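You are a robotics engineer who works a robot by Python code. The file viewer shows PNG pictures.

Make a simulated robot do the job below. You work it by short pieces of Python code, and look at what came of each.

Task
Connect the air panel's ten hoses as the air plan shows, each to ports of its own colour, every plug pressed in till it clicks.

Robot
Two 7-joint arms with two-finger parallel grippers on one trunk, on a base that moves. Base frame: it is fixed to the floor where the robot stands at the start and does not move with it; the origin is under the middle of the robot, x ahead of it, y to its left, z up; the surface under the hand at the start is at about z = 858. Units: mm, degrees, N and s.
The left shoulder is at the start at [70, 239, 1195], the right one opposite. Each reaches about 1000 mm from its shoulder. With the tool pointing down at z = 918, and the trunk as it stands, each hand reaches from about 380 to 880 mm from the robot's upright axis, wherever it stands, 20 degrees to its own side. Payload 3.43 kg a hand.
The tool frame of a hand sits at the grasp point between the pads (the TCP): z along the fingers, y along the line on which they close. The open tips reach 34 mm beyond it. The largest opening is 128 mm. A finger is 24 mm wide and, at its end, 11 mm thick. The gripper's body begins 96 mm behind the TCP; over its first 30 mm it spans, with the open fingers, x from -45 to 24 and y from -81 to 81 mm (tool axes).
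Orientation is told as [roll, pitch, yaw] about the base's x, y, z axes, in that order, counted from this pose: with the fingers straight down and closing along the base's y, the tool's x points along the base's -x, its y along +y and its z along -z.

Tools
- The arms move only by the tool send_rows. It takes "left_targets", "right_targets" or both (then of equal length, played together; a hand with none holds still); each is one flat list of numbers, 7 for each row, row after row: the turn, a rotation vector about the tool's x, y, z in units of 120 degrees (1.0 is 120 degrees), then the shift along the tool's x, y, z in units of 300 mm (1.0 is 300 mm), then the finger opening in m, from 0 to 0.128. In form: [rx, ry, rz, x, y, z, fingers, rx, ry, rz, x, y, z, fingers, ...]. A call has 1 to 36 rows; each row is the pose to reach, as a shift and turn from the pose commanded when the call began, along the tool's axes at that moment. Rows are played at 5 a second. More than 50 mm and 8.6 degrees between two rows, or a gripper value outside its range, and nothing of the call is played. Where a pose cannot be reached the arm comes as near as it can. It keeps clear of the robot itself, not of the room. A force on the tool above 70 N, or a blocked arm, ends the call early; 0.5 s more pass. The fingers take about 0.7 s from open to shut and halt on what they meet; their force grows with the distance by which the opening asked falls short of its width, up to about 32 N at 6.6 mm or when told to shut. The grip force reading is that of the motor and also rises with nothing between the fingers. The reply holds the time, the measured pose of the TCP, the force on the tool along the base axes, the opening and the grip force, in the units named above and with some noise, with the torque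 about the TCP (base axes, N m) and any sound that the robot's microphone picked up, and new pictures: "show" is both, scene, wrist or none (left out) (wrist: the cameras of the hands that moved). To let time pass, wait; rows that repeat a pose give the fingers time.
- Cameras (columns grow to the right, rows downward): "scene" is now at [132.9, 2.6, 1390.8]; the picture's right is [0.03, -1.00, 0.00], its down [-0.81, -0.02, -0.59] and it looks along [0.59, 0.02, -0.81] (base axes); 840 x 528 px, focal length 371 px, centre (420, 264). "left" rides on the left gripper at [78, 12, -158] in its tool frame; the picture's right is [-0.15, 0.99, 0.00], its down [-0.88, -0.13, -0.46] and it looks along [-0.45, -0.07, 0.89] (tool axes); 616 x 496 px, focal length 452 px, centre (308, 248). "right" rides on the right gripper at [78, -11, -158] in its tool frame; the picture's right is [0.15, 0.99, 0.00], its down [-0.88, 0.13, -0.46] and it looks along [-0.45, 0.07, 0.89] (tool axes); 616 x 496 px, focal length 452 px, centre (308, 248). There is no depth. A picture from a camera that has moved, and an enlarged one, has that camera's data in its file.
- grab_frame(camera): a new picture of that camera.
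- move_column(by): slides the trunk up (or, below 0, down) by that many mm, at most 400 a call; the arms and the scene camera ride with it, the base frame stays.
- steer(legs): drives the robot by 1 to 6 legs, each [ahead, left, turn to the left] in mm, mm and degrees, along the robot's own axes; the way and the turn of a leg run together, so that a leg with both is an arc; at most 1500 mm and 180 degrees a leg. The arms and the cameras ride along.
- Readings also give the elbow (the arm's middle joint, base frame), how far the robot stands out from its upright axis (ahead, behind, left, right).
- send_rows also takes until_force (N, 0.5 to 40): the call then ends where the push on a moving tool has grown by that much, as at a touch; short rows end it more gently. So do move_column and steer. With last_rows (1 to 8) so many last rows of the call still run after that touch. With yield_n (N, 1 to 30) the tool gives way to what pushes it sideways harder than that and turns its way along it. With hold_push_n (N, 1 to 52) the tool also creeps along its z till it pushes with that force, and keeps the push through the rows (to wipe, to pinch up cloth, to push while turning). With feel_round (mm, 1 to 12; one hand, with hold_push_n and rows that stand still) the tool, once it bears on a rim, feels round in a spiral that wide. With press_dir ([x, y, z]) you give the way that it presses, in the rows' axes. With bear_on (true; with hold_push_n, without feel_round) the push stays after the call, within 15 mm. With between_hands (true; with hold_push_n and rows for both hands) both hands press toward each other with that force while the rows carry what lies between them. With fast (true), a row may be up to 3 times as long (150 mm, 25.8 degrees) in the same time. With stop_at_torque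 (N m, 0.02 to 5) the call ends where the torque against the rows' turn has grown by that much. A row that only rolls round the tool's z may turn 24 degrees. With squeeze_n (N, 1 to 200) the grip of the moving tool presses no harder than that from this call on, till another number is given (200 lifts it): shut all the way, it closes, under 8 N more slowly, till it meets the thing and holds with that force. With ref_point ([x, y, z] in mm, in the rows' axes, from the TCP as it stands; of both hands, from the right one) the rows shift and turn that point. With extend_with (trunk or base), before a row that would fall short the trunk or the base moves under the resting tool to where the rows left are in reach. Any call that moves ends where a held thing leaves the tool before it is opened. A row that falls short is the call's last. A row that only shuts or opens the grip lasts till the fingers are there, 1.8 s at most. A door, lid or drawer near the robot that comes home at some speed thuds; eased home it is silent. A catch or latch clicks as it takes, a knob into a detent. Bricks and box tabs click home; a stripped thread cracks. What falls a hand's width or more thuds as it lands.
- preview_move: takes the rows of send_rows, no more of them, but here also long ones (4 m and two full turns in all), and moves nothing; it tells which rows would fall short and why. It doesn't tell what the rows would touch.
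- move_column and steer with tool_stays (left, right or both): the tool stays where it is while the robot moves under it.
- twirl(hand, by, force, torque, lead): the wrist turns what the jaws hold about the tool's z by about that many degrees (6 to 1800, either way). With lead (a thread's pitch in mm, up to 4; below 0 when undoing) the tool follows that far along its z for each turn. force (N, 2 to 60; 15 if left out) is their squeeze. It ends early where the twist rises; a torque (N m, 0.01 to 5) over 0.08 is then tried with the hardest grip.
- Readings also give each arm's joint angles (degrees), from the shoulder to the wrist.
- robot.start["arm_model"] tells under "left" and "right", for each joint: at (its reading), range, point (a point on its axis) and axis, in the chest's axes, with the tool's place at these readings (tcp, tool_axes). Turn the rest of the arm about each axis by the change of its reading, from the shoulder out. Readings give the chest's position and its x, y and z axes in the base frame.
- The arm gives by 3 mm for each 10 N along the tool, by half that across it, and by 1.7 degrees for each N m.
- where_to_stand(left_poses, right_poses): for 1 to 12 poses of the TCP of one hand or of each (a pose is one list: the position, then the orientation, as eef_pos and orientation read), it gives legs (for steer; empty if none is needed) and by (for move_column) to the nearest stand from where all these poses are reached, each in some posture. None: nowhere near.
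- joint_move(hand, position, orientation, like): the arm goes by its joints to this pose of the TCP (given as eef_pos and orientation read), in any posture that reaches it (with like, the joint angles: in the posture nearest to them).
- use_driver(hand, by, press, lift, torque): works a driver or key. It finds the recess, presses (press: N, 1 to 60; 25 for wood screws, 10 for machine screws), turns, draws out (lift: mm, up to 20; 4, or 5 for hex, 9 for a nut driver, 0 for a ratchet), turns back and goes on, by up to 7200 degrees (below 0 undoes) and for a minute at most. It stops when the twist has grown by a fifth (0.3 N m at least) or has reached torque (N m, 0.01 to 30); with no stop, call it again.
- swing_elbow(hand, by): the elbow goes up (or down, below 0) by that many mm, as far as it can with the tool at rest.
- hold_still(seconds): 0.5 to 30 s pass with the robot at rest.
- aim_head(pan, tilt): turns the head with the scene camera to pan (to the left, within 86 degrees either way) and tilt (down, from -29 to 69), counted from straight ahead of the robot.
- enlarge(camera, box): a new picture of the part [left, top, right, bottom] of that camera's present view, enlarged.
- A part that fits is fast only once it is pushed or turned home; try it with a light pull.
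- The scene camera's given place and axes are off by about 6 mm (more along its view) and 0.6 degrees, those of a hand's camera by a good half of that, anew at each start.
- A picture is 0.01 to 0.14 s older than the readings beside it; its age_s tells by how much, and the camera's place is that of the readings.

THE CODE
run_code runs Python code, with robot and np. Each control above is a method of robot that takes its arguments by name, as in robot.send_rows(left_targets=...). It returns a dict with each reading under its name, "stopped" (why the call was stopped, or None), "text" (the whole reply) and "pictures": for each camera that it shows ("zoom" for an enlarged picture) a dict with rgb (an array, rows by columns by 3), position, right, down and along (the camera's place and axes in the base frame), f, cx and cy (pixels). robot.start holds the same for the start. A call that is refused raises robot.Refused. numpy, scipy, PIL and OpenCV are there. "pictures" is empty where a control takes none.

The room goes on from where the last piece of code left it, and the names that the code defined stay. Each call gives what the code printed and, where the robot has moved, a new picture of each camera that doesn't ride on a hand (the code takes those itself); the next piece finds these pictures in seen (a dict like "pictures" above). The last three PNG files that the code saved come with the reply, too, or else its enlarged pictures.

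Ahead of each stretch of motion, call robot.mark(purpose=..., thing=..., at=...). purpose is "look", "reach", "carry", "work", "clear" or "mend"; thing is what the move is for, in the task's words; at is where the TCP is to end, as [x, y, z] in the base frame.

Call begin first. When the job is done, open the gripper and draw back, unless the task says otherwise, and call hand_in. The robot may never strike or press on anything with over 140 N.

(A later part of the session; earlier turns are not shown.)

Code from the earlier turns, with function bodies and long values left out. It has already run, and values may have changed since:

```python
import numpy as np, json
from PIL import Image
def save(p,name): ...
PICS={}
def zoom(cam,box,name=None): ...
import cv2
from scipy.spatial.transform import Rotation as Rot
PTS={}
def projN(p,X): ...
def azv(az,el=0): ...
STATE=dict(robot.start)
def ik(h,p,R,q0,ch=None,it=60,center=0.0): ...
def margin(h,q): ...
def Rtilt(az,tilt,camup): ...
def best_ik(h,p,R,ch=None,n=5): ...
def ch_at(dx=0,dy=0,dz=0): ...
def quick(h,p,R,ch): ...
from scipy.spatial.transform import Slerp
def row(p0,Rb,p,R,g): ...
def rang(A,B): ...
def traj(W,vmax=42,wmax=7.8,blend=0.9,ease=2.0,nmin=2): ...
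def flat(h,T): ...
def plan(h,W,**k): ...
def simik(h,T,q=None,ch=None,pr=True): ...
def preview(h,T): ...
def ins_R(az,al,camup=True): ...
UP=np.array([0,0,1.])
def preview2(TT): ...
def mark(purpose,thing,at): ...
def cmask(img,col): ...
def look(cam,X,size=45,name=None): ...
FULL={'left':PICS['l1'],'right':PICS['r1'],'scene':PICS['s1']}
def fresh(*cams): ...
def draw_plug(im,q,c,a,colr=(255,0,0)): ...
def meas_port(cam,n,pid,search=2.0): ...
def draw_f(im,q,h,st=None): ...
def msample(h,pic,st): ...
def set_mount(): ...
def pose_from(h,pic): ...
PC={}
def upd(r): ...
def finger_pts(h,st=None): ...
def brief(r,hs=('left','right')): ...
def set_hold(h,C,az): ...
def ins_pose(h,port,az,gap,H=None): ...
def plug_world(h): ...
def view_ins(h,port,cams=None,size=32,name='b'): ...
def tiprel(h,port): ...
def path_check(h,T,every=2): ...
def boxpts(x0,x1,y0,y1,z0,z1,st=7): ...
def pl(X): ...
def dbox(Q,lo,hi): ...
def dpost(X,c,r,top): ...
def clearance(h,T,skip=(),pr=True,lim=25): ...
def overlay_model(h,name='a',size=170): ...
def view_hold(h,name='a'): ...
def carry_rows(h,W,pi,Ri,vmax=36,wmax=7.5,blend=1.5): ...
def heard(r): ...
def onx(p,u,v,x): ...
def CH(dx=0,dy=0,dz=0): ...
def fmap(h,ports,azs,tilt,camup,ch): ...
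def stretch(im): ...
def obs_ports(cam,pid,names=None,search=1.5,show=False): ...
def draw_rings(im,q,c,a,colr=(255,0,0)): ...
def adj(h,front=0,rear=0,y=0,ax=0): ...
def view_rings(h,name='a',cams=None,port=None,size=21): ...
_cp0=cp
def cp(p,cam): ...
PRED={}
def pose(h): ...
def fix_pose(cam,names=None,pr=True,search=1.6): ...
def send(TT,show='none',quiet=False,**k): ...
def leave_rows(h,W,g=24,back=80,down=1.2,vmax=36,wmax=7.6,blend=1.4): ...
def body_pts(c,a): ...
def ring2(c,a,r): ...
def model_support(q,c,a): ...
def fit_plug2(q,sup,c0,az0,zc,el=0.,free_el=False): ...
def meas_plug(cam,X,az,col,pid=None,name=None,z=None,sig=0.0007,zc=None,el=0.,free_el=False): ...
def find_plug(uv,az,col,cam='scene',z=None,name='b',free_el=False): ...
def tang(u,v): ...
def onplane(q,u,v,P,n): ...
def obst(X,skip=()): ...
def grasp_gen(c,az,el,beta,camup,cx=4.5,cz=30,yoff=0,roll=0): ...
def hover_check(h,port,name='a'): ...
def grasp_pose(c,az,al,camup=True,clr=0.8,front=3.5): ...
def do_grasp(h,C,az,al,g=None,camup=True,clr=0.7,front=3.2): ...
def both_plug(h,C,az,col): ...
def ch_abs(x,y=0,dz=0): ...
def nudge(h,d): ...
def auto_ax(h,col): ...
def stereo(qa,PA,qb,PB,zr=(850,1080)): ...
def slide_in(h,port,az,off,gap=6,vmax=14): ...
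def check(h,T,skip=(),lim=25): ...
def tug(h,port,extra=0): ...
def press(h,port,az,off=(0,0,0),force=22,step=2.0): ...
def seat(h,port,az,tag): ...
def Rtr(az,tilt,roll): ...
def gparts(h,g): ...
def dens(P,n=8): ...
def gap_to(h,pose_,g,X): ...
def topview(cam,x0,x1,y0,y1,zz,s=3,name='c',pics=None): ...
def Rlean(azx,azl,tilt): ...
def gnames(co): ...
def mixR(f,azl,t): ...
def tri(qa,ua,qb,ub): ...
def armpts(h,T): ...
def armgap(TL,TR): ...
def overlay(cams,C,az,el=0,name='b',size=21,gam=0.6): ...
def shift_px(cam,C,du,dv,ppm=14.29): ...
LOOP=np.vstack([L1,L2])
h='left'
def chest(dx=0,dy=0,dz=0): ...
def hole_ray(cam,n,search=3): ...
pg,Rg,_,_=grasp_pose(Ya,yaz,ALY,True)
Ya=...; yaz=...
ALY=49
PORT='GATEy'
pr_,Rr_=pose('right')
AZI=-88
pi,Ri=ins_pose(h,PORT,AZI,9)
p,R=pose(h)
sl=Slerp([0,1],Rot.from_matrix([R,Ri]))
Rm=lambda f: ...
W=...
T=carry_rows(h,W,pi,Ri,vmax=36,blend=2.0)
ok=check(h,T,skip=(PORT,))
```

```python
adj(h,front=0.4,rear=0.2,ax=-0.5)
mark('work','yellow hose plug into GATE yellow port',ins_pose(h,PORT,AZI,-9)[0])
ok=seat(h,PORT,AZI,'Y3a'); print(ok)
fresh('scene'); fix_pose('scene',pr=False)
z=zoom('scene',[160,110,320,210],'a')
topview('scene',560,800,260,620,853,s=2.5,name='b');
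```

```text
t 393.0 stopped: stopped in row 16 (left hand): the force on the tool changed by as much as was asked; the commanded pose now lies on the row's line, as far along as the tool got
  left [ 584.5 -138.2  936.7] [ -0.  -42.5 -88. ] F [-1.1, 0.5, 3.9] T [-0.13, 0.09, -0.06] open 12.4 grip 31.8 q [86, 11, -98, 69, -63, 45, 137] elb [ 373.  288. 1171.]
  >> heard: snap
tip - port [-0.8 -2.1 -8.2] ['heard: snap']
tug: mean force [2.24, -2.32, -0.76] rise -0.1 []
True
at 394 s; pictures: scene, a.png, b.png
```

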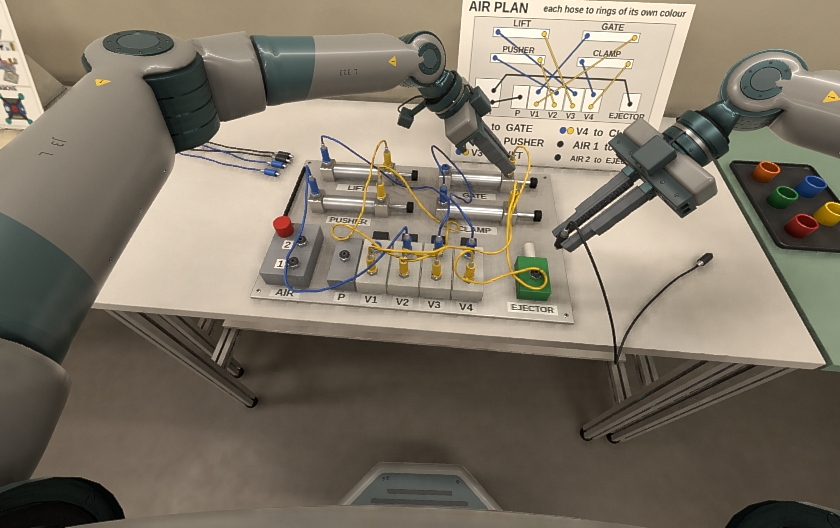

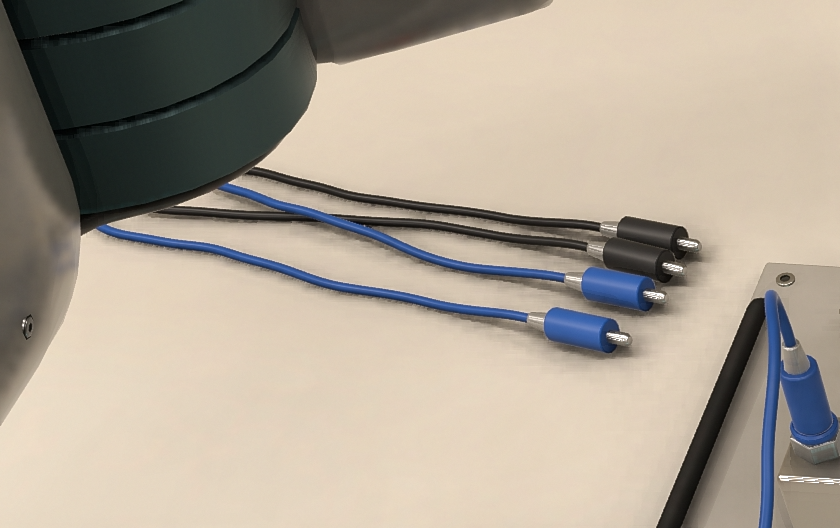

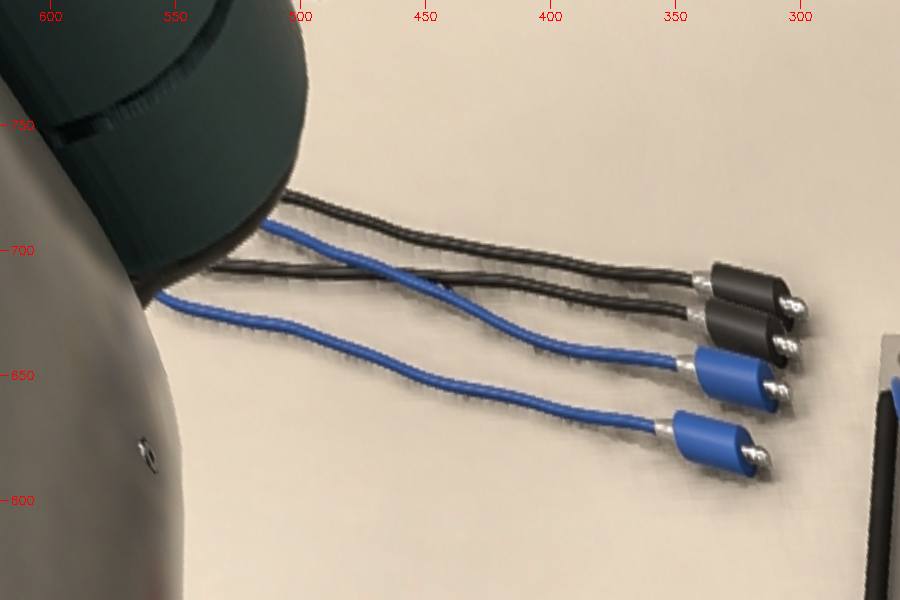

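```python
PC.pop('right',None); pose('right'); print(tiprel('right','EJ'))
X=PTS['EJ']+[20,30,20]
za=look('right',X,85,'a'); zb=look('scene',X,70,'b'); qa=cp(za,'right'); qb=cp(zb,'scene')
for nm,q_,z_ in (('a',qa,za),('b',qb,zb)):
    im=z_['rgb'].copy()
    for u in projN(q_,LOOP): cv2.circle(im,(int(u[0]),int(u[1])),2,(255,0,0),-1)
    Image.fromarray(im).save(nm+'.png')
```

```text
[  3.1 -16.7  53.8]
at 394 s; pictures: a.png, b.png
```

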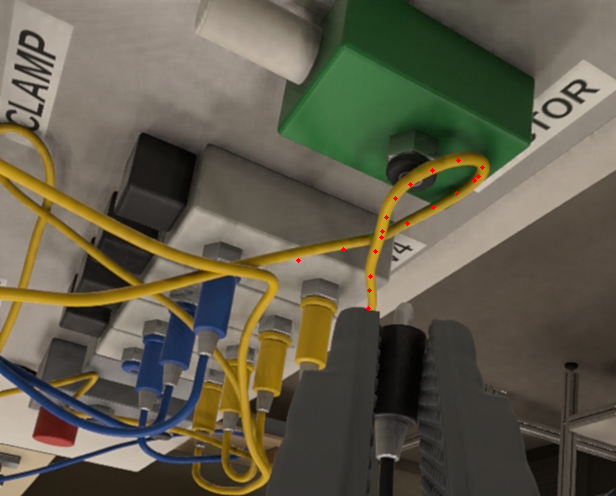

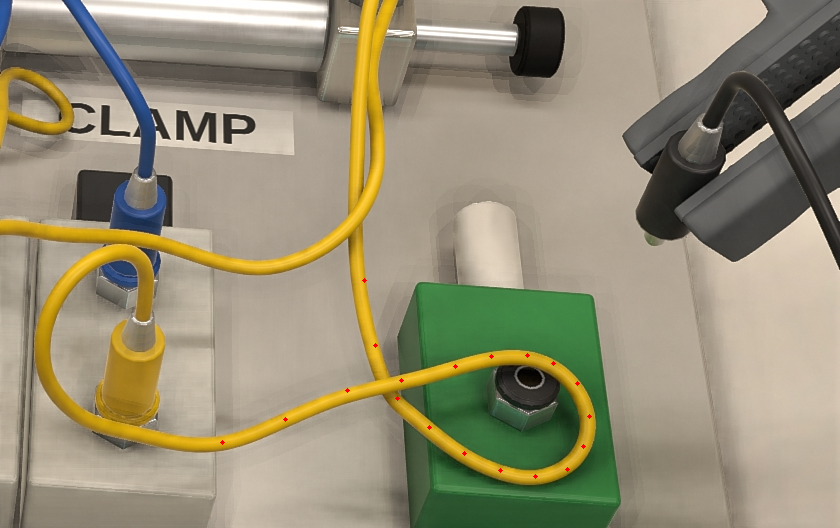

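```python
HY3=stereo(qb,[(150,240),(210,260),(265,268),(310,255),(350,228),(375,185),(375,110)],qa,[(243,400),(243,360),(252,325),(270,295),(268,278),(240,272),(200,265),(160,252),(120,236),(50,195),(0,168)],zr=(890,990))
print((HY3-PTS['EJ']).round(0).tolist())
EJ=PTS['EJ']
Rp=Rtilt(-90,14,False)
def push_pose(dx,dz):  # dx: x of the near finger's outer face, dz: lowest corner, both from the port
    return EJ+np.array([dx+11.4,37,dz])-Rp@np.array([12,0,34])
P1=push_pose(7,-3); P2=push_pose(-17,-3); print(P1,P2, (P1+np.array([[12,0,34],[-12,0,34]])@Rp.T-EJ).round(1))
h='left'
p,R=pose(h)
W=[(np.array([480,-100,1050.]),Rtilt(-90,25,False),8),(P1+[15,6,95],Rp,0),(P1+UP*25,Rp,0)]
T=leave_rows(h,W,g=22,back=75,vmax=32); ok=check(h,T,skip=(PORT,)); print(ok)
print([gap_to(h,(P,Rp),0,dens(HY3))['fing'] for P in (P1+UP*60,P1+UP*25,P1,P2)],[gap_to(h,(P,Rp),0,dens(LOOP))['fing'] for P in (P1+UP*25,P1+UP*10,P1)])
pi,Ri=ins_pose('right','EJ',112,-9)
A=np.vstack([P2+P@Rp.T for P in gparts('left',0).values()]); B=np.vstack([pi+P@Ri.T for P in gparts('right',22).values()])
print('hand gap',np.linalg.norm(A[:,None]-B[None],axis=2).min()); simik(h,T+[(P1,Rp,0),(P2,Rp,0)])
```

```text
(150, 240) [390.4 -80.4 900.6] miss px 0.3
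(210, 260) [379.5 -95.4 906.3] miss px 0.4
(265, 268) [ 370.  -108.   915.8] miss px 0.2
(310, 255) [ 373.7 -120.   917. ] miss px 1.6
(350, 228) [ 374.7 -128.7  927.8] miss px 0.3
(375, 185) [ 379.  -133.2  940.5] miss px 0.4
(375, 110) [ 413.8 -139.3  930.1] miss px 0.5
[[41.0, 99.0, 3.0], [30.0, 84.0, 9.0], [21.0, 72.0, 18.0], [24.0, 60.0, 20.0], [25.0, 51.0, 30.0], [30.0, 46.0, 43.0], [64.0, 40.0, 33.0]]
[ 367.8 -146.   930.3] [ 343.8 -146.   930.3] [[18.4 37.  -3. ]
 [18.4 13.7  2.8]]
n 16 err 0.1 worst 9 [128, -13, -138, 103, -37, 24, 158] end [128, -13, -138, 103, -37, 24, 158]
  clear: [(10.9, 'fing', 'GATEblk', 0), (13.9, 'fing', 'GATEcyl', 0), (21.9, 'body', 'archCLAMPb', 0), (22.8, 'cam', 'archLIFTy', 0)]
   every row is in reach
True
[16.8, 4.0, -2.0, 15.4] [9.6, 5.0, 2.6]
hand gap 7.33670492111173
n 18 err 0.1 worst 7 [128, -16, -140, 107, -36, 17, 159] end [128, -16, -140, 107, -36, 17, 159]
at 394 s; pictures: scene
```

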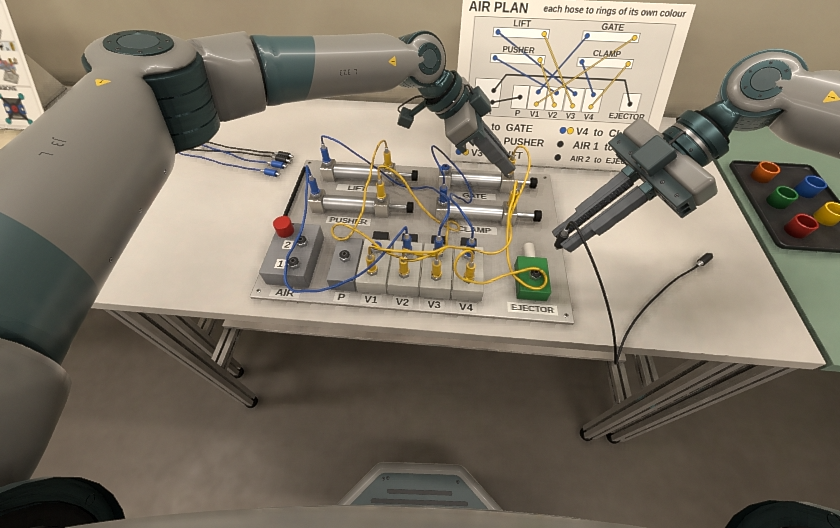

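```python
P1=push_pose(7.5,-3)+[0,-6,0]; P2=push_pose(-18,-3)+[0,1,0]
p,R=pose(h)
W=[(np.array([480,-100,1050.]),Rtilt(-90,25,False),6),(P1+[10,4,95],Rp,0),(P1+UP*40,Rp,0)]
T=leave_rows(h,W,g=22,back=75,vmax=32)
T=T[:-1]+traj([T[-2],(P1+UP*20,Rp,0),(P1,Rp,0)],vmax=14,ease=1.0,blend=0)+[(P1,Rp,0)]+traj([(P1,Rp,0),(P2,Rp,0)],vmax=8,ease=1.0)
print([round(t[0][2]) for t in T]); ok=check(h,T,skip=(PORT,'EJ')); print(ok)
if ok:
    mark('work','hold the yellow hose aside from the EJECTOR port',P2)
    r=send({h:T}); fresh('scene'); fix_pose('scene',pr=False); PC.pop('right',None); pose('right')
    X=PTS['EJ']+[0,10,15]
    za=look('right',X,55,'a'); zb=look('scene',X,50,'b'); qa=cp(za,'right'); qb=cp(zb,'scene')
```

```text
[936, 936, 941, 958, 981, 999, 1015, 1030, 1043, 1045, 1039, 1033, 1023, 1000, 978, 972, 960, 948, 936, 930, 930, 930, 930, 930, 930, 930]
n 26 err 0.1 worst 7 [129, -16, -140, 107, -35, 17, 159] end [129, -16, -140, 107, -35, 17, 159]
  clear: [(6.5, 'fing', 'ej', 19), (10.9, 'fing', 'GATEblk', 0), (13.9, 'fing', 'GATEcyl', 0), (21.9, 'body', 'archCLAMPb', 0), (22.8, 'cam', 'archLIFTy', 0)]
   every row is in reach
True
t 399.5 stopped: None
  left [ 342.3 -143.4  930.7] [ -0.1 -13.9 -90.2] F [0.0, 0.2, -0.7] T [-0.01, -0.02, -0.02] open 0.2 grip 22.8 q [126, -13, -136, 108, -52, 21, 174] elb [ 296.  118. 1427.]
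at 399 s; pictures: scene, a.png, b.png
```

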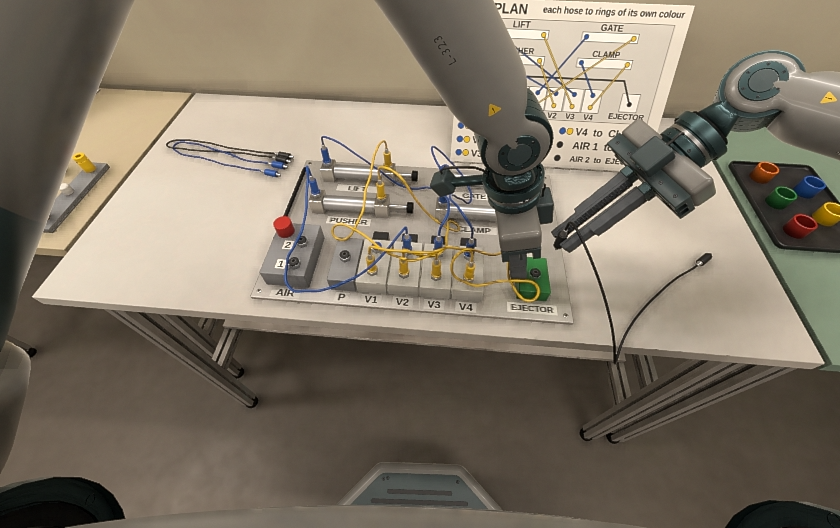

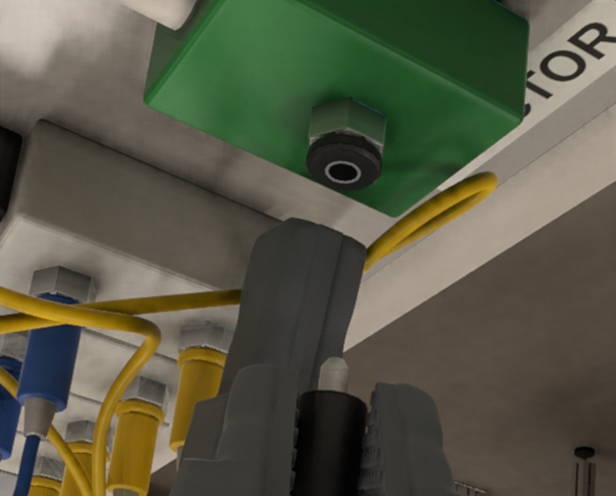

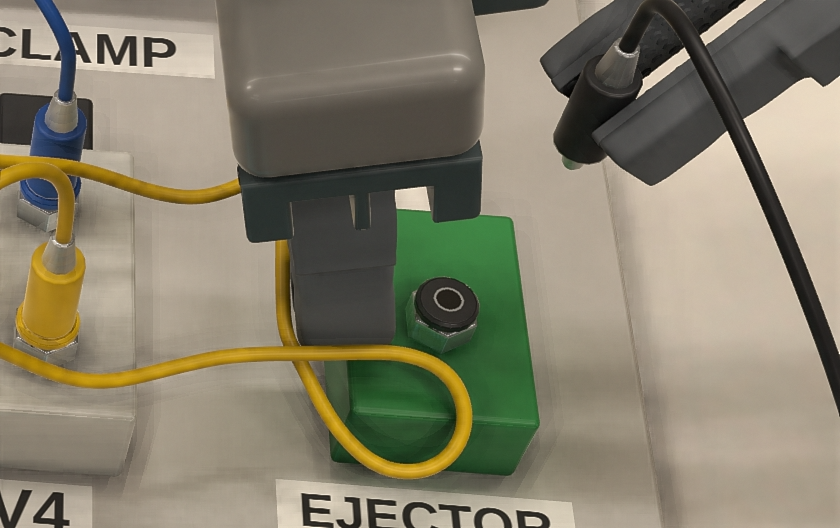

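```python
h='right'; PORT='EJ'; AZI=112
fix_pose(h); T=slide_in(h,PORT,AZI,(1,-4),gap=6); ok=check(h,T,skip=(PORT,))
if ok:
    mark('carry','black hose plug to the EJECTOR port',T[-1][0])
    r=send({h:T}); hover_check(h,PORT)
```

```text
fix right [ 1.   0.6 -0.3] [0.01, -0.02, -0.0] ['EJ', 'scrNR'] res 0.8
n 7 err 0.0 worst 33 [83, 61, -90, 111, -53, 67, 108] end [79, 60, -91, 110, -55, 65, 106]
  clear: [(22.9, 'fing', 'ej', 5)]
   every row is in reach
t 401.8 stopped: None
  right [ 358.3 -202.9  943.4] [ -0.2 -44.6 112.1] F [-0.3, -0.6, 0.2] T [-0.02, 0.03, 0.0] open 12.5 grip 32.3 q [80, 60, -91, 112, -56, 64, 107] elb [ 180. -595. 1165.]
fix right [ 1.   1.  -0.4] [0.01, -0.01, -0.01] ['EJ', 'scrNR'] res 0.9
tip - port [-0.2  2.   5.4]
px/mm 14.285714285714286
at 402 s; pictures: scene, a.png
```

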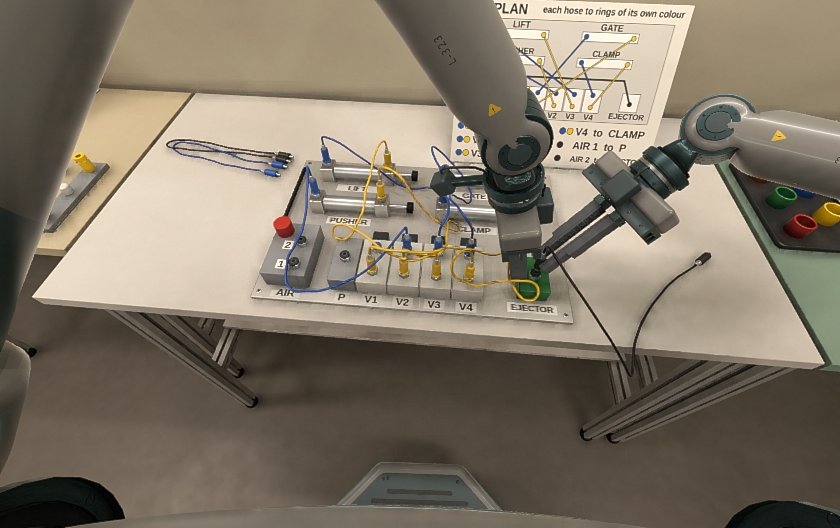

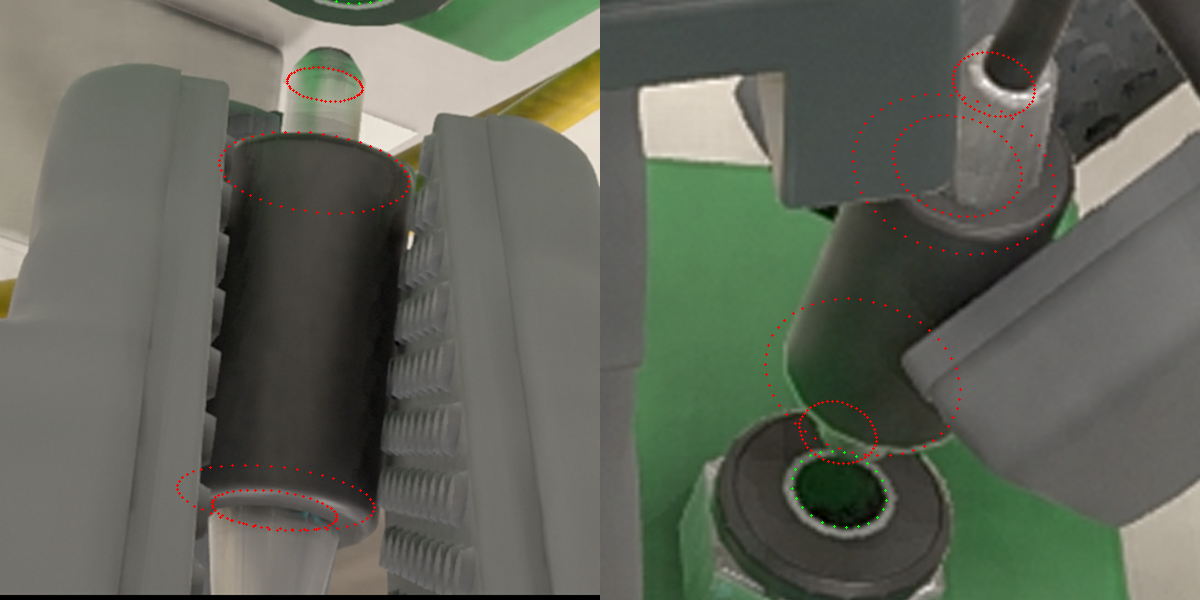

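```python
nudge(h,[0.35,-1.15,0.5]); print(tiprel(h,PORT)); view_rings(h,'a',port=PORT)
mark('work','black hose plug into the EJECTOR port',ins_pose(h,PORT,AZI,-9)[0])
ok=seat(h,PORT,AZI,'K2a'); print(ok)
fresh('scene'); fix_pose('scene',pr=False)
Kb,kbz=find_plug((703,259),-50,'k',name='b')
B2n,b2az=find_plug((272,173),-105,'b',name='c')
```

```text
[0.2 0.9 5.9]
px/mm 14.285714285714286
t 405.2 stopped: stopped in row 15 (right hand): the force on the tool changed by as much as was asked; the commanded pose now lies on the row's line, as far along as the tool got
  right [ 358.2 -203.4  927.4] [  0.5 -46.  111.9] F [-3.5, 1.1, 3.3] T [0.1, 0.07, 0.07] open 12.5 grip 32.2 q [78, 60, -91, 110, -55, 64, 104] elb [ 184. -594. 1154.]
  >> heard: snap
tip - port [-2.1  1.2 -9.6] ['heard: snap']
tug: mean force [-2.39, 0.77, -2.78] rise 0.5 []
True
plug scene [ 414.7 -497.4  856.1] az -52.4 res 0.42 el -0.0
plug scene [619.2 332.7 856.1] az -104.4 res 0.24 el -0.0
at 406 s; pictures: scene, a.png, b.png, c.png
```

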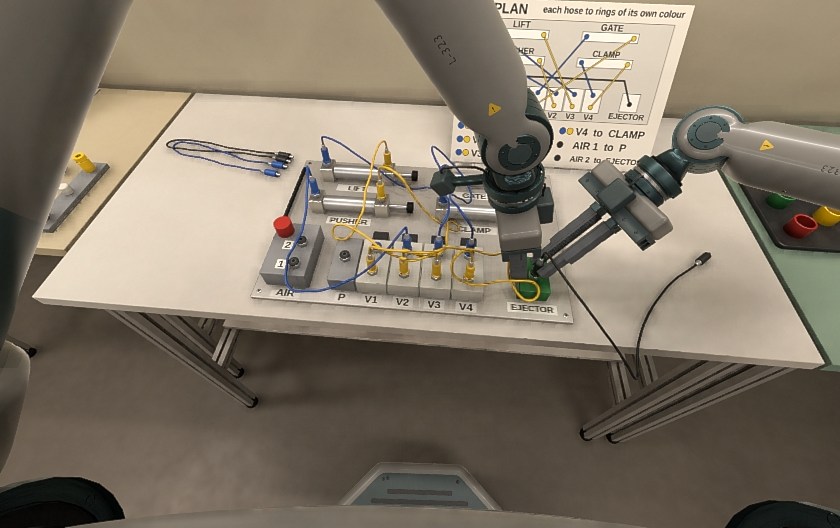

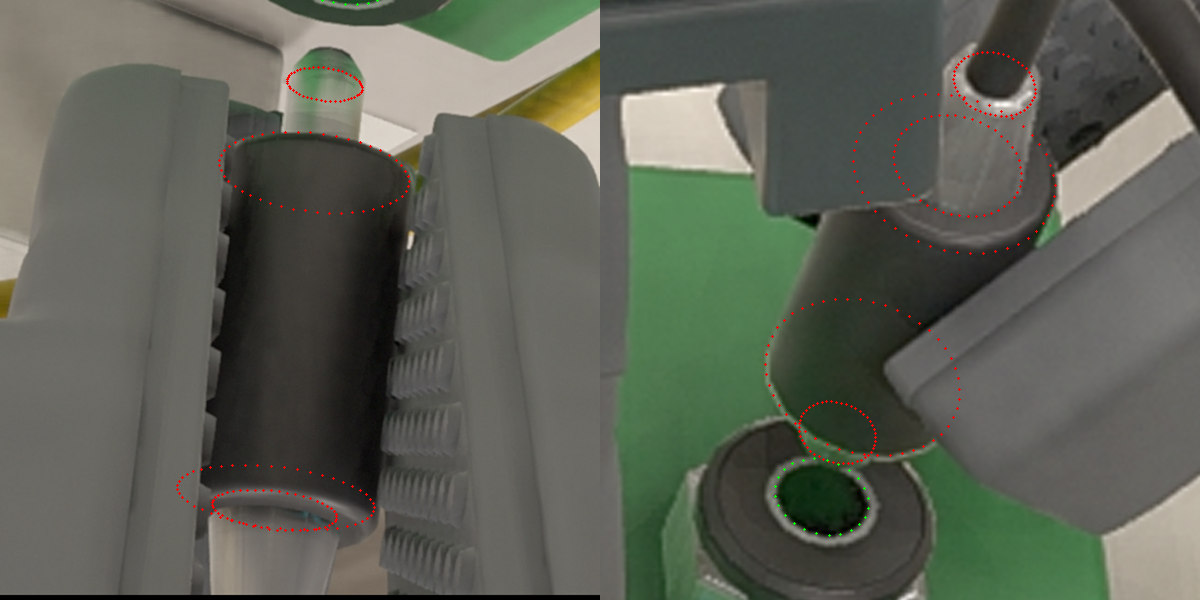

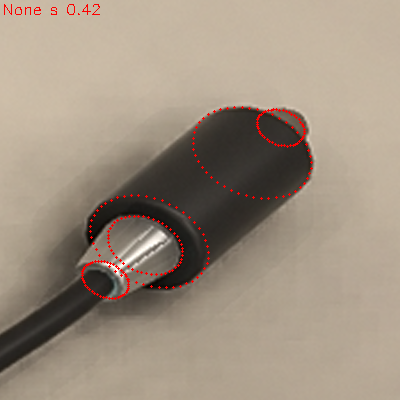

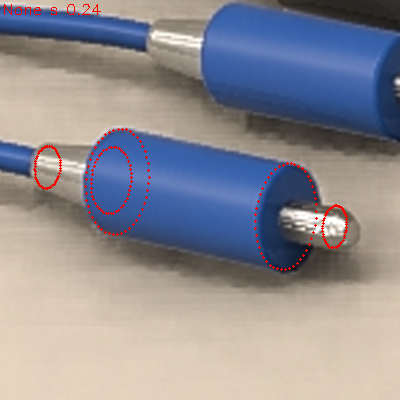

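```python
pg,Rg,_,_=grasp_pose(Kb,kbz,47,True); p,R=pose('right')
sl=Slerp([0,1],Rot.from_matrix([R,Rg])); Rm=lambda f: sl(f).as_matrix()
W=[(np.array([410,-370,1005.]),Rm(0.45),25),(pg+UP*62+[0,12,0],Rm(0.92),25),(pg+UP*32,Rg,25)]
TR=leave_rows('right',W,g=22,back=75); okr=check('right',TR,skip=('EJ',))
pl_,Rl_=pose('left'); pgl,Rgl,_,_=grasp_pose(B2n,b2az,50,True)
for sg in (-1,):
    WL=[(pl_+[6,4,50],Rl_,0),(pl_+[20,35,125],Rtr(-90,20,sg*170),0),(np.array([470,130,1090.]),Rtr(-95,35,sg*100),10),(np.array([590,340,1020.]),Rtr(-102,47,sg*25),18),(pgl+UP*60,Rgl,18),(pgl+UP*32,Rgl,18)]
    TL=plan('left',WL,vmax=38,wmax=7.6,blend=1.5); okl=check('left',TL,skip=('EJ',))
print(okr,okl,armgap(TL,TR))
if okr and okl:
    mark('reach','blue hose plug',pgl)
    r=send({'left':TL,'right':TR}); fresh('scene'); fix_pose('scene',pr=False)
    h='left'; save(FULL['left'],'a.png'); overlay(['left'],B2n,b2az,size=34); z=zoom('scene',[440,200,600,320],'c')
```

```text
n 19 err 0.0 worst 13 [94, 66, -118, 131, -144, 95, 124] end [96, 65, -122, 131, -146, 95, 126]
  clear: [(6.5, 'fing', 'ej', 0)]
   every row is in reach
n 31 err 9.9 worst 3 [126, -12, -137, 107, -48, 22, 169] end [80, 26, -107, 10, -28, 102, -120]
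  clear: [(18.4, 'fing', 'ej', 0)]
   left hand would fall short: row 28, 29, 30, 31 (row 28: the arm is stretched; short by 8.0 mm and 98.0 degrees; no clear posture reaches the last pose from here; it does with the base 100.0 mm ahead and 0.0 to the left; it does with the tool turned by [-5.0, -19.0, 23.0] degrees about the base axes; with extend_with the robot looks for a place from which the rows are in reach)
True False [34, 49, 80, 111, 142, 180, 223, 268, 313, 358, 400, 437, 466, 478, 478, 478, 478, 478, 478, 478, 478, 478, 478, 478, 478, 478, 478, 478, 478, 478, 478]
at 406 s; pictures: scene
```

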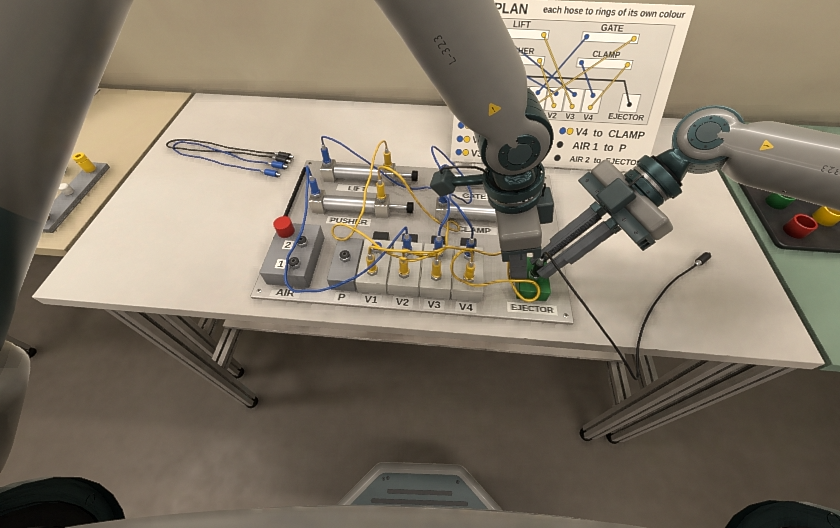

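```python
def mg(h,p,R,dx):
    b=quick(h,p,R,chest(dx)); return None if b is None else (round(b[0]),int(b[1][3]))
H50=dict(zip('ca',grasp_pose(B2n,b2az,50,True)[2:])); H46=dict(zip('ca',grasp_pose(B2n,b2az,46,True)[2:]))
for dx in (50,70,90,110):
    print(dx,'B2n',mg('left',*grasp_pose(B2n,b2az,50,True)[:2],dx),mg('left',*grasp_pose(B2n,b2az,46,True)[:2],dx),'K1',mg('left',*grasp_pose(np.array([680,320,856.1]),-100,46,True)[:2],dx),
      'K2b',mg('right',*grasp_pose(Kb,kbz,46,True)[:2],dx),'V1b',mg('left',*ins_pose('left','V1b',-115,0,H50),dx),'GATEb',[mg('left',*ins_pose('left','GATEb',a,0,H50),dx) for a in (-90,-120)],
      'A2r',mg('right',*ins_pose('right','A2',125,0,H46),dx),'P',[mg('left',*ins_pose('left','P',a,0,H50),dx) for a in (-90,-110)],'A1',[mg('left',*ins_pose('left','A1',a,0,H50),dx) for a in (-90,-110)])
```

```text
50 B2n (18, 33) (22, 40) K1 None K2b (8, 135) V1b (30, 113) GATEb [(34, 85), (37, 58)] A2r (31, 88) P [(14, 129), (25, 119)] A1 [(15, 129), (24, 119)]
70 B2n (22, 44) (24, 49) K1 (19, 24) K2b (5, 138) V1b (26, 117) GATEb [(31, 90), (39, 65)] A2r (32, 92) P [(11, 133), (21, 123)] A1 [(11, 132), (21, 123)]
90 B2n (24, 52) (26, 56) K1 (24, 38) K2b (2, 141) V1b (23, 121) GATEb [(27, 94), (41, 71)] A2r (33, 96) P [(7, 136), (17, 126)] A1 [(8, 135), (17, 126)]
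110 B2n (26, 59) (28, 63) K1 (26, 48) K2b None V1b (19, 124) GATEb [(24, 99), (43, 77)] A2r (33, 100) P [(4, 139), (14, 130)] A1 [(5, 138), (14, 130)]
at 406 s; pictures: none, as the robot has not moved
```

```python
sg=-1
WL=[(pl_+[6,4,50],Rl_,0),(pl_+[20,35,125],Rtr(-90,20,sg*170),0),(np.array([440,130,1090.]),Rtr(-95,32,sg*100),10),(np.array([535,340,1010.]),Rtr(-102,44,sg*15),18)]
TL=plan('left',WL,vmax=38,wmax=7.6,blend=1.5); okl=check('left',TL,skip=('EJ',))
if okl:
    mark('reach','blue hose plug',pgl)
    r=send({'left':TL,'right':TR})
    r=upd(robot.steer(legs=[[65,0,0]],tool_stays='right')); PRED.clear(); brief(r); print(STATE['robot x, y, heading'],STATE['chest position'])
    fresh('scene'); fix_pose('scene'); h='left'; save(FULL['left'],'a.png'); z=zoom('scene',[440,220,620,350],'c')
```

```text
n 28 err 0.1 worst 3 [126, -12, -137, 107, -48, 22, 169] end [77, 51, -70, 67, -57, 93, -69]
  clear: [(18.3, 'fing', 'ej', 0)]
   every row is in reach
t 413.0 stopped: None
  left [ 536.2  339.8 1008.7] [14.2 42.1 98.5] F [0.7, 0.3, -0.3] T [-0.01, -0.02, -0.02] open 16.9 grip 0.1 q [86, 53, -87, 68, -48, 87, -73] elb [ 234.  560. 1185.]
  right [ 402.4 -483.1  915. ] [  0.1  47.2 127.3] F [-0.5, -0.1, -0.2] T [-0.03, -0.01, -0.01] open 24.7 grip 0.1 q [86, 68, -110, 131, -148, 98, 122] elb [ 133. -629. 1183.]
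t 415.0 stopped: None
  left [ 601.1  339.7 1009.3] [14.2 42.1 98.6] F [0.3, -0.2, -0.1] T [0.0, 0.01, 0.05] open 16.9 grip 0.1 q [86, 53, -87, 69, -48, 86, -73] elb [ 301.  560. 1188.]
  right [ 403.  -483.9  915.4] [ -0.1  47.4 127.2] F [-0.6, 0.7, -0.4] T [0.01, 0.02, -0.02] open 24.7 grip 0.0 q [83, 73, -111, 141, -152, 103, 125] elb [ 165. -640. 1179.]
[-53.3, -1.2, -0.2] [-50.8, -0.4, 1207.9]
fix scene [-0.   0.1 -0. ] [0.0, -0.0, -0.01] 9 res 2.6
at 415 s; pictures: scene, a.png, c.png
```

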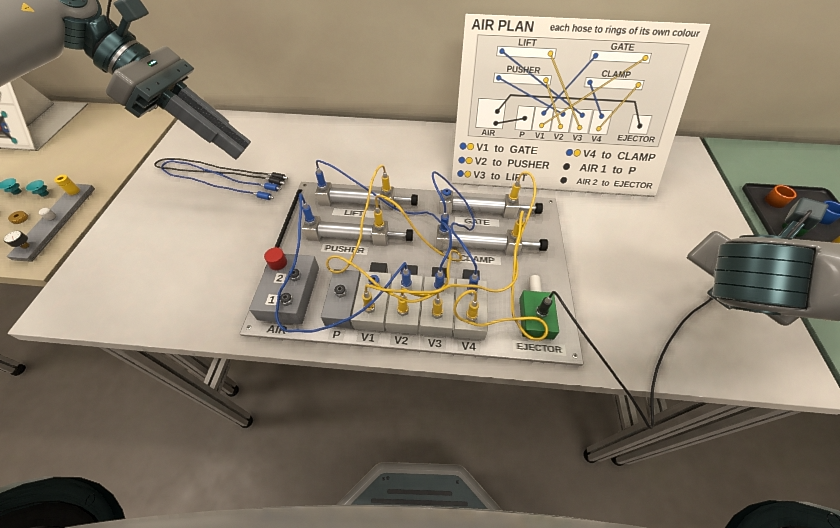

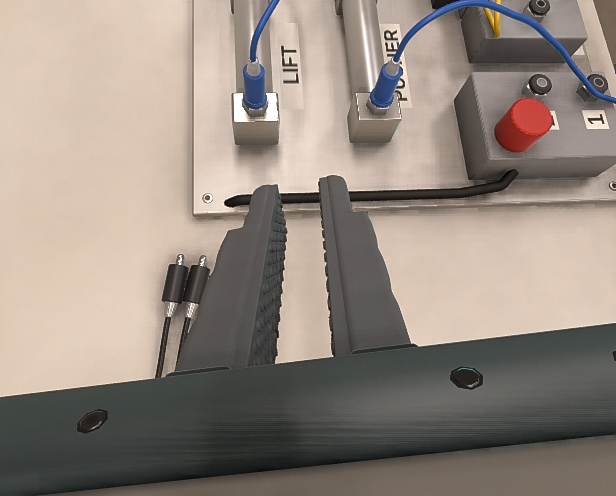

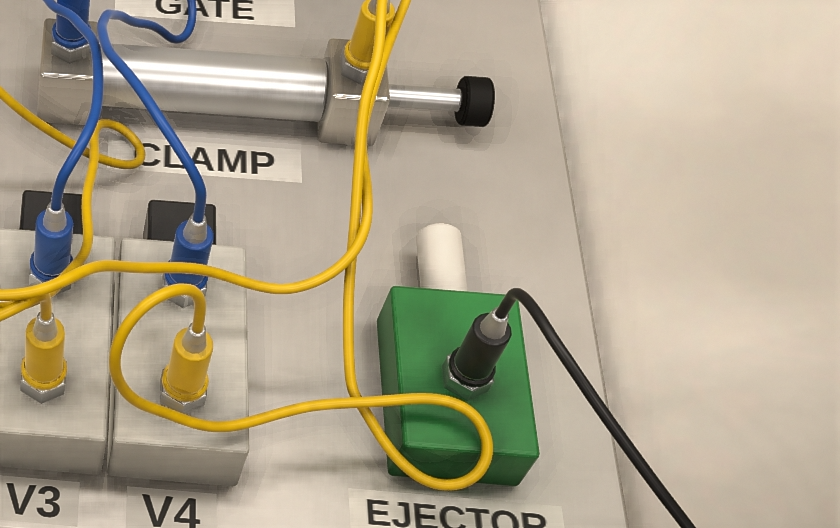

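```python
B2n,b2az=find_plug(B2n,b2az,'b',name='a'); B2f,b2fz=find_plug(np.array([645,324,856.1]),-100,'b',name='c')
n_=azv(b2az+90); print('lateral',(B2f-B2n)@n_,'along',(B2f-B2n)@azv(b2az))
ALB=49
pgl,Rgl,_,_=grasp_pose(B2n,b2az,ALB,True)
T=plan(h,[(pgl+UP*60,Rgl,17),(pgl+UP*32,Rgl,17)],vmax=26,blend=1.0); ok=check(h,T)
if ok:
    mark('reach','blue hose plug',pgl)
    r=send({h:T}); overlay(['left'],B2n,b2az,size=34)
```

```text
plug scene [619.3 332.7 856.1] az -104.5 res 0.28 el -0.0
plug scene [644.9 324.1 856.1] az -102.9 res 0.32 el -0.0
lateral 26.977488155051468 along 1.9249953010365524
n 6 err 0.0 worst 23 [78, 45, -85, 50, -46, 92, -102] end [76, 44, -85, 47, -46, 91, -105]
  clear: []
   every row is in reach
t 416.7 stopped: None
  left [625.  351.6 913.5] [ 0.3 48.9 75.8] F [-0.4, -0.6, -0.5] T [0.0, -0.02, -0.03] open 16.9 grip 0.0 q [75, 45, -83, 49, -48, 91, -104] elb [ 331.  520. 1130.]
at 417 s; pictures: scene, a.png, c.png, b.png
```

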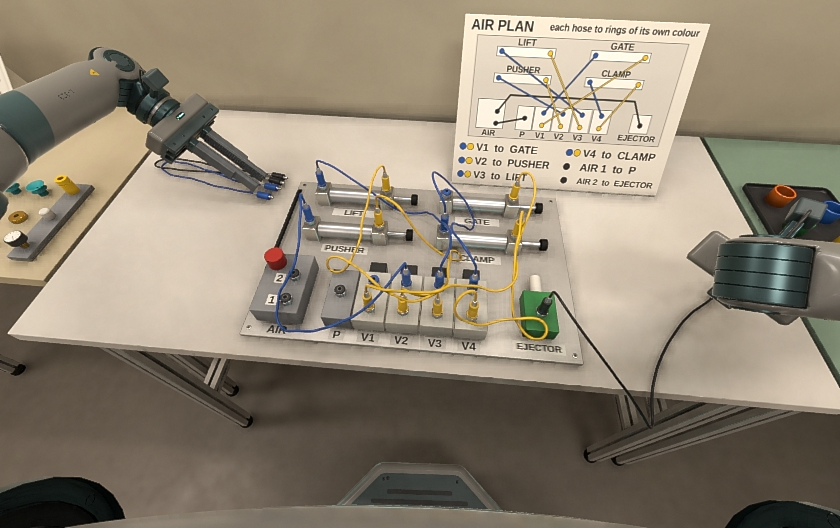

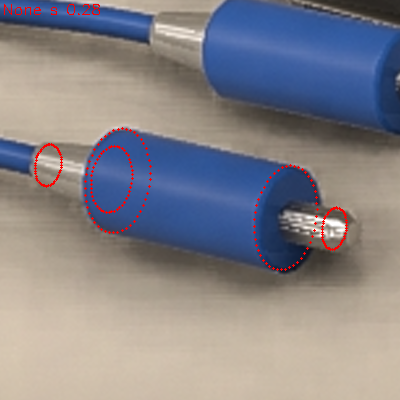

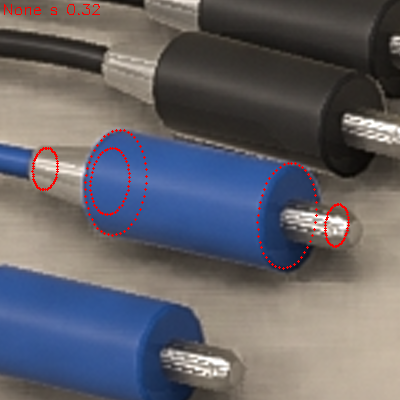

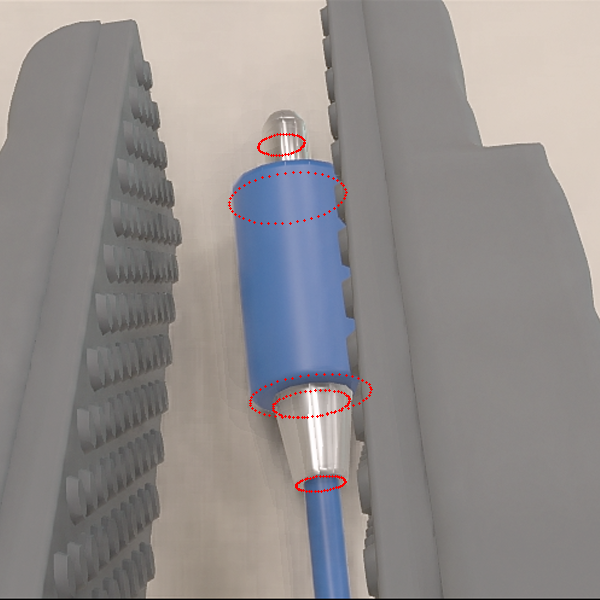

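```python
B2n=shift_px('left',B2n,3,-12,ppm=8.82); print(B2n)
mark('reach','blue hose plug',grasp_pose(B2n,b2az,ALB,True)[0])
r=do_grasp(h,B2n-n_*0.3,b2az,ALB,camup=True)
auto_ax(h,'b'); view_rings(h,'b',cams=[h])
```

```text
[618.4 331.4 856.1]
t 418.5 stopped: None
  left [622.8 350.7 881.6] [-0.4 49.2 75.3] F [-1.1, 0.3, 2.4] T [-0.07, 0.02, -0.02] open 12.4 grip 32.1 q [72, 44, -82, 47, -48, 90, -107] elb [ 334.  510. 1111.]
target [623.1 350.7 881.4] [ 0.  49.  75.5]
hold [-6.18, 0.0, 31.56] angle 40.8
axial offset 0.30 [0.3 0.3 0.3 0.3 0.2]
px/mm 14.285714285714286
at 419 s; pictures: scene, b.png
```

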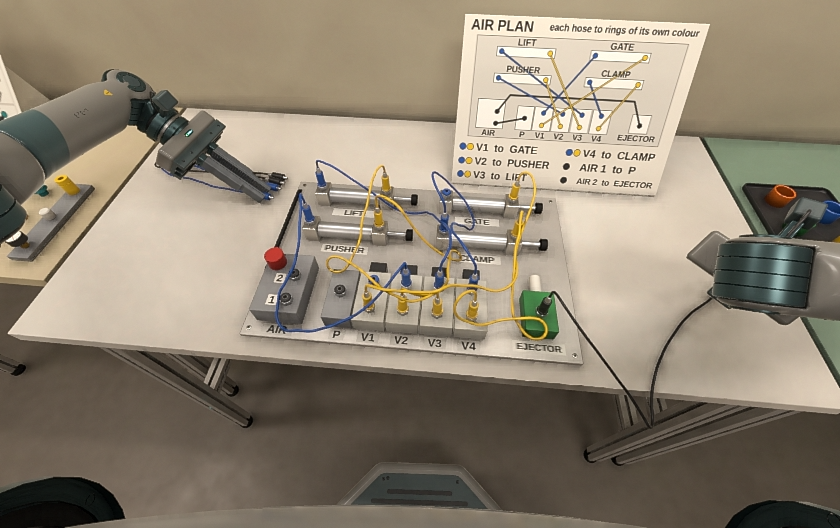

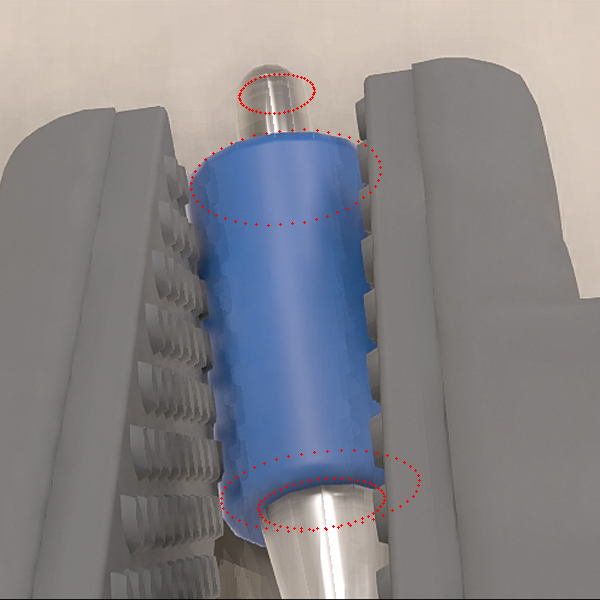

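```python
p,R=pose(h)
W=[(p+[-3,5,55],R,0),(np.array([630,410,1060.]),Rtr(-80,55,-20),0),(np.array([645,455,1230.]),Rtr(-55,64,-50),0)]
T=plan(h,W,vmax=26,blend=1.5); ok=check(h,T)
if ok:
    mark('carry','blue hose out of the heap',T[-1][0])
    r=send({h:T}); fresh('scene'); z=zoom('scene',[80,30,340,240],'a')
```

```text
n 17 err 0.0 worst 23 [76, 46, -83, 50, -47, 92, -102] end [99, 69, -83, 74, -41, 64, -5]
  clear: [(7.2, 'fing', 'table', 0)]
   every row is in reach
t 422.4 stopped: None
  left [ 644.9  454.4 1228.9] [  57.6   35.7 -165.3] F [0.2, -0.1, -1.1] T [0.01, 0.03, 0.02] open 12.5 grip 31.6 q [102, 69, -87, 75, -40, 63, -6] elb [ 191.  628. 1245.]
at 424 s; pictures: scene, a.png
```

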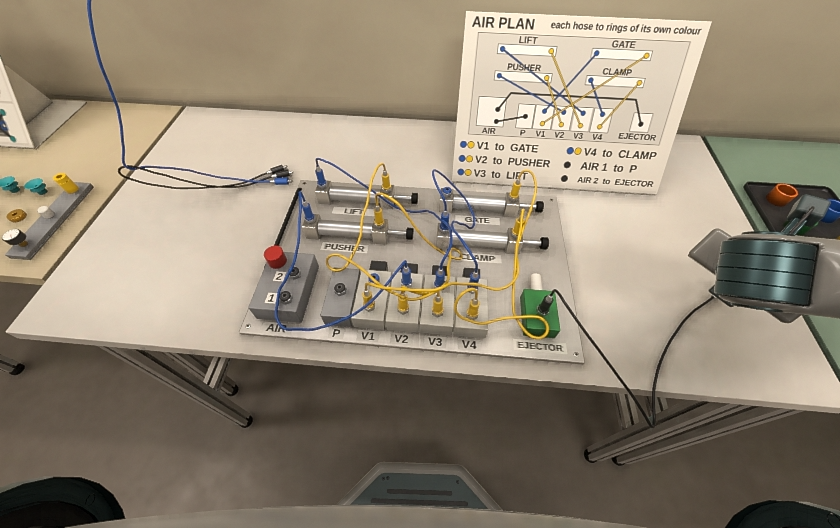

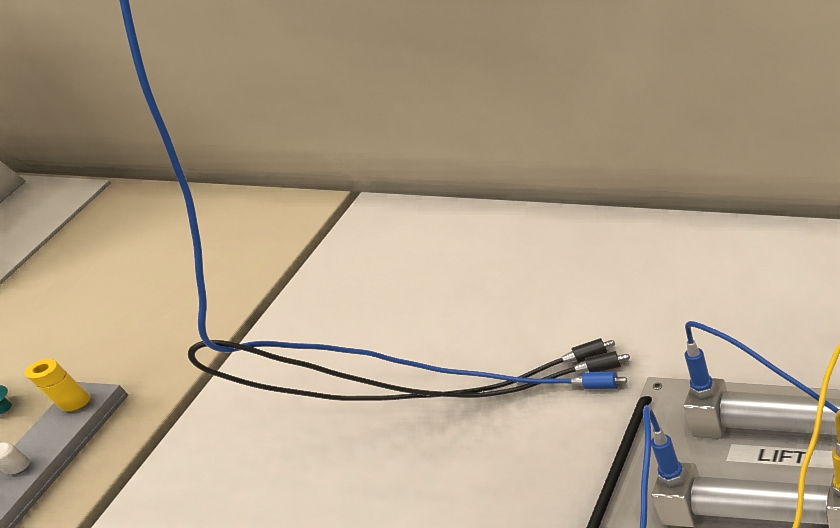

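```python
W=[(np.array([660,450,1340.]),Rtr(-45,68,-65),0),(np.array([665,440,1450.]),Rtr(-40,72,-78),0)]
T=plan(h,W,vmax=20,blend=1.5); ok=check(h,T)
if ok:
    mark('carry','blue hose out of the heap',T[-1][0])
    r=send({h:T}); fresh('scene'); z=zoom('scene',[80,30,340,240],'a')
```

```text
n 14 err 0.0 worst 49 [121, 61, -86, 68, -53, 60, 49] end [121, 61, -86, 68, -53, 60, 49]
  clear: []
   every row is in reach
t 426.8 stopped: None
  left [ 666.8  440.3 1450.1] [  71.3   11.2 -133.7] F [0.3, -0.2, -0.7] T [0.03, -0.01, 0.0] open 12.5 grip 32.1 q [125, 61, -91, 69, -50, 59, 49] elb [ 211.  599. 1337.]
at 429 s; pictures: scene, a.png
```

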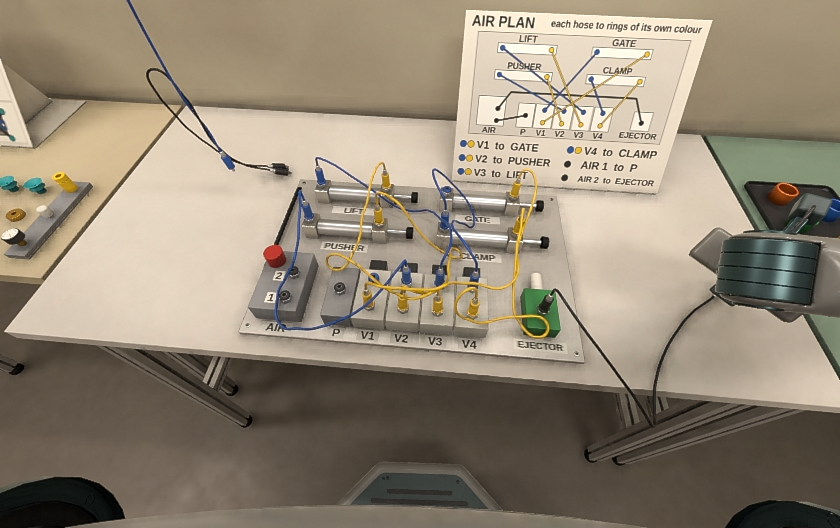

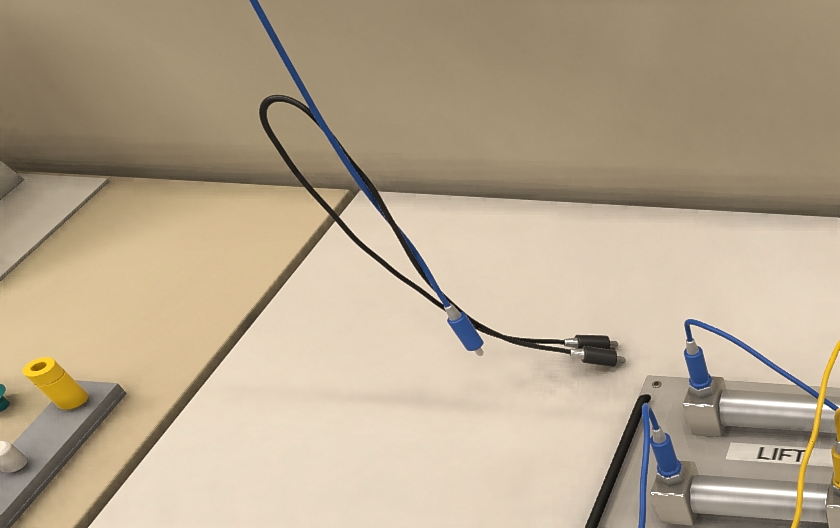

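```python
W=[(np.array([650,500,1490.]),Rtr(-35,74,-82),0),(np.array([610,560,1530.]),Rtr(-32,76,-85),0)]
T=plan(h,W,vmax=18,blend=1.5); ok=check(h,T)
if ok:
    mark('carry','blue hose out of the heap',T[-1][0])
    r=send({h:T}); fresh('scene'); z=zoom('scene',[20,0,340,250],'a')
```

```text
n 11 err 0.0 worst 40 [130, 62, -83, 55, -56, 71, 54] end [130, 62, -83, 55, -56, 71, 54]
  clear: []
   every row is in reach
t 435.3 stopped: None
  left [ 610.4  558.8 1530.1] [  75.7    4.9 -123.4] F [0.1, -1.2, -0.5] T [0.02, 0.01, 0.0] open 12.5 grip 32.3 q [134, 63, -90, 56, -53, 69, 54] elb [ 175.  603. 1360.]
at 437 s; pictures: scene, a.png
```

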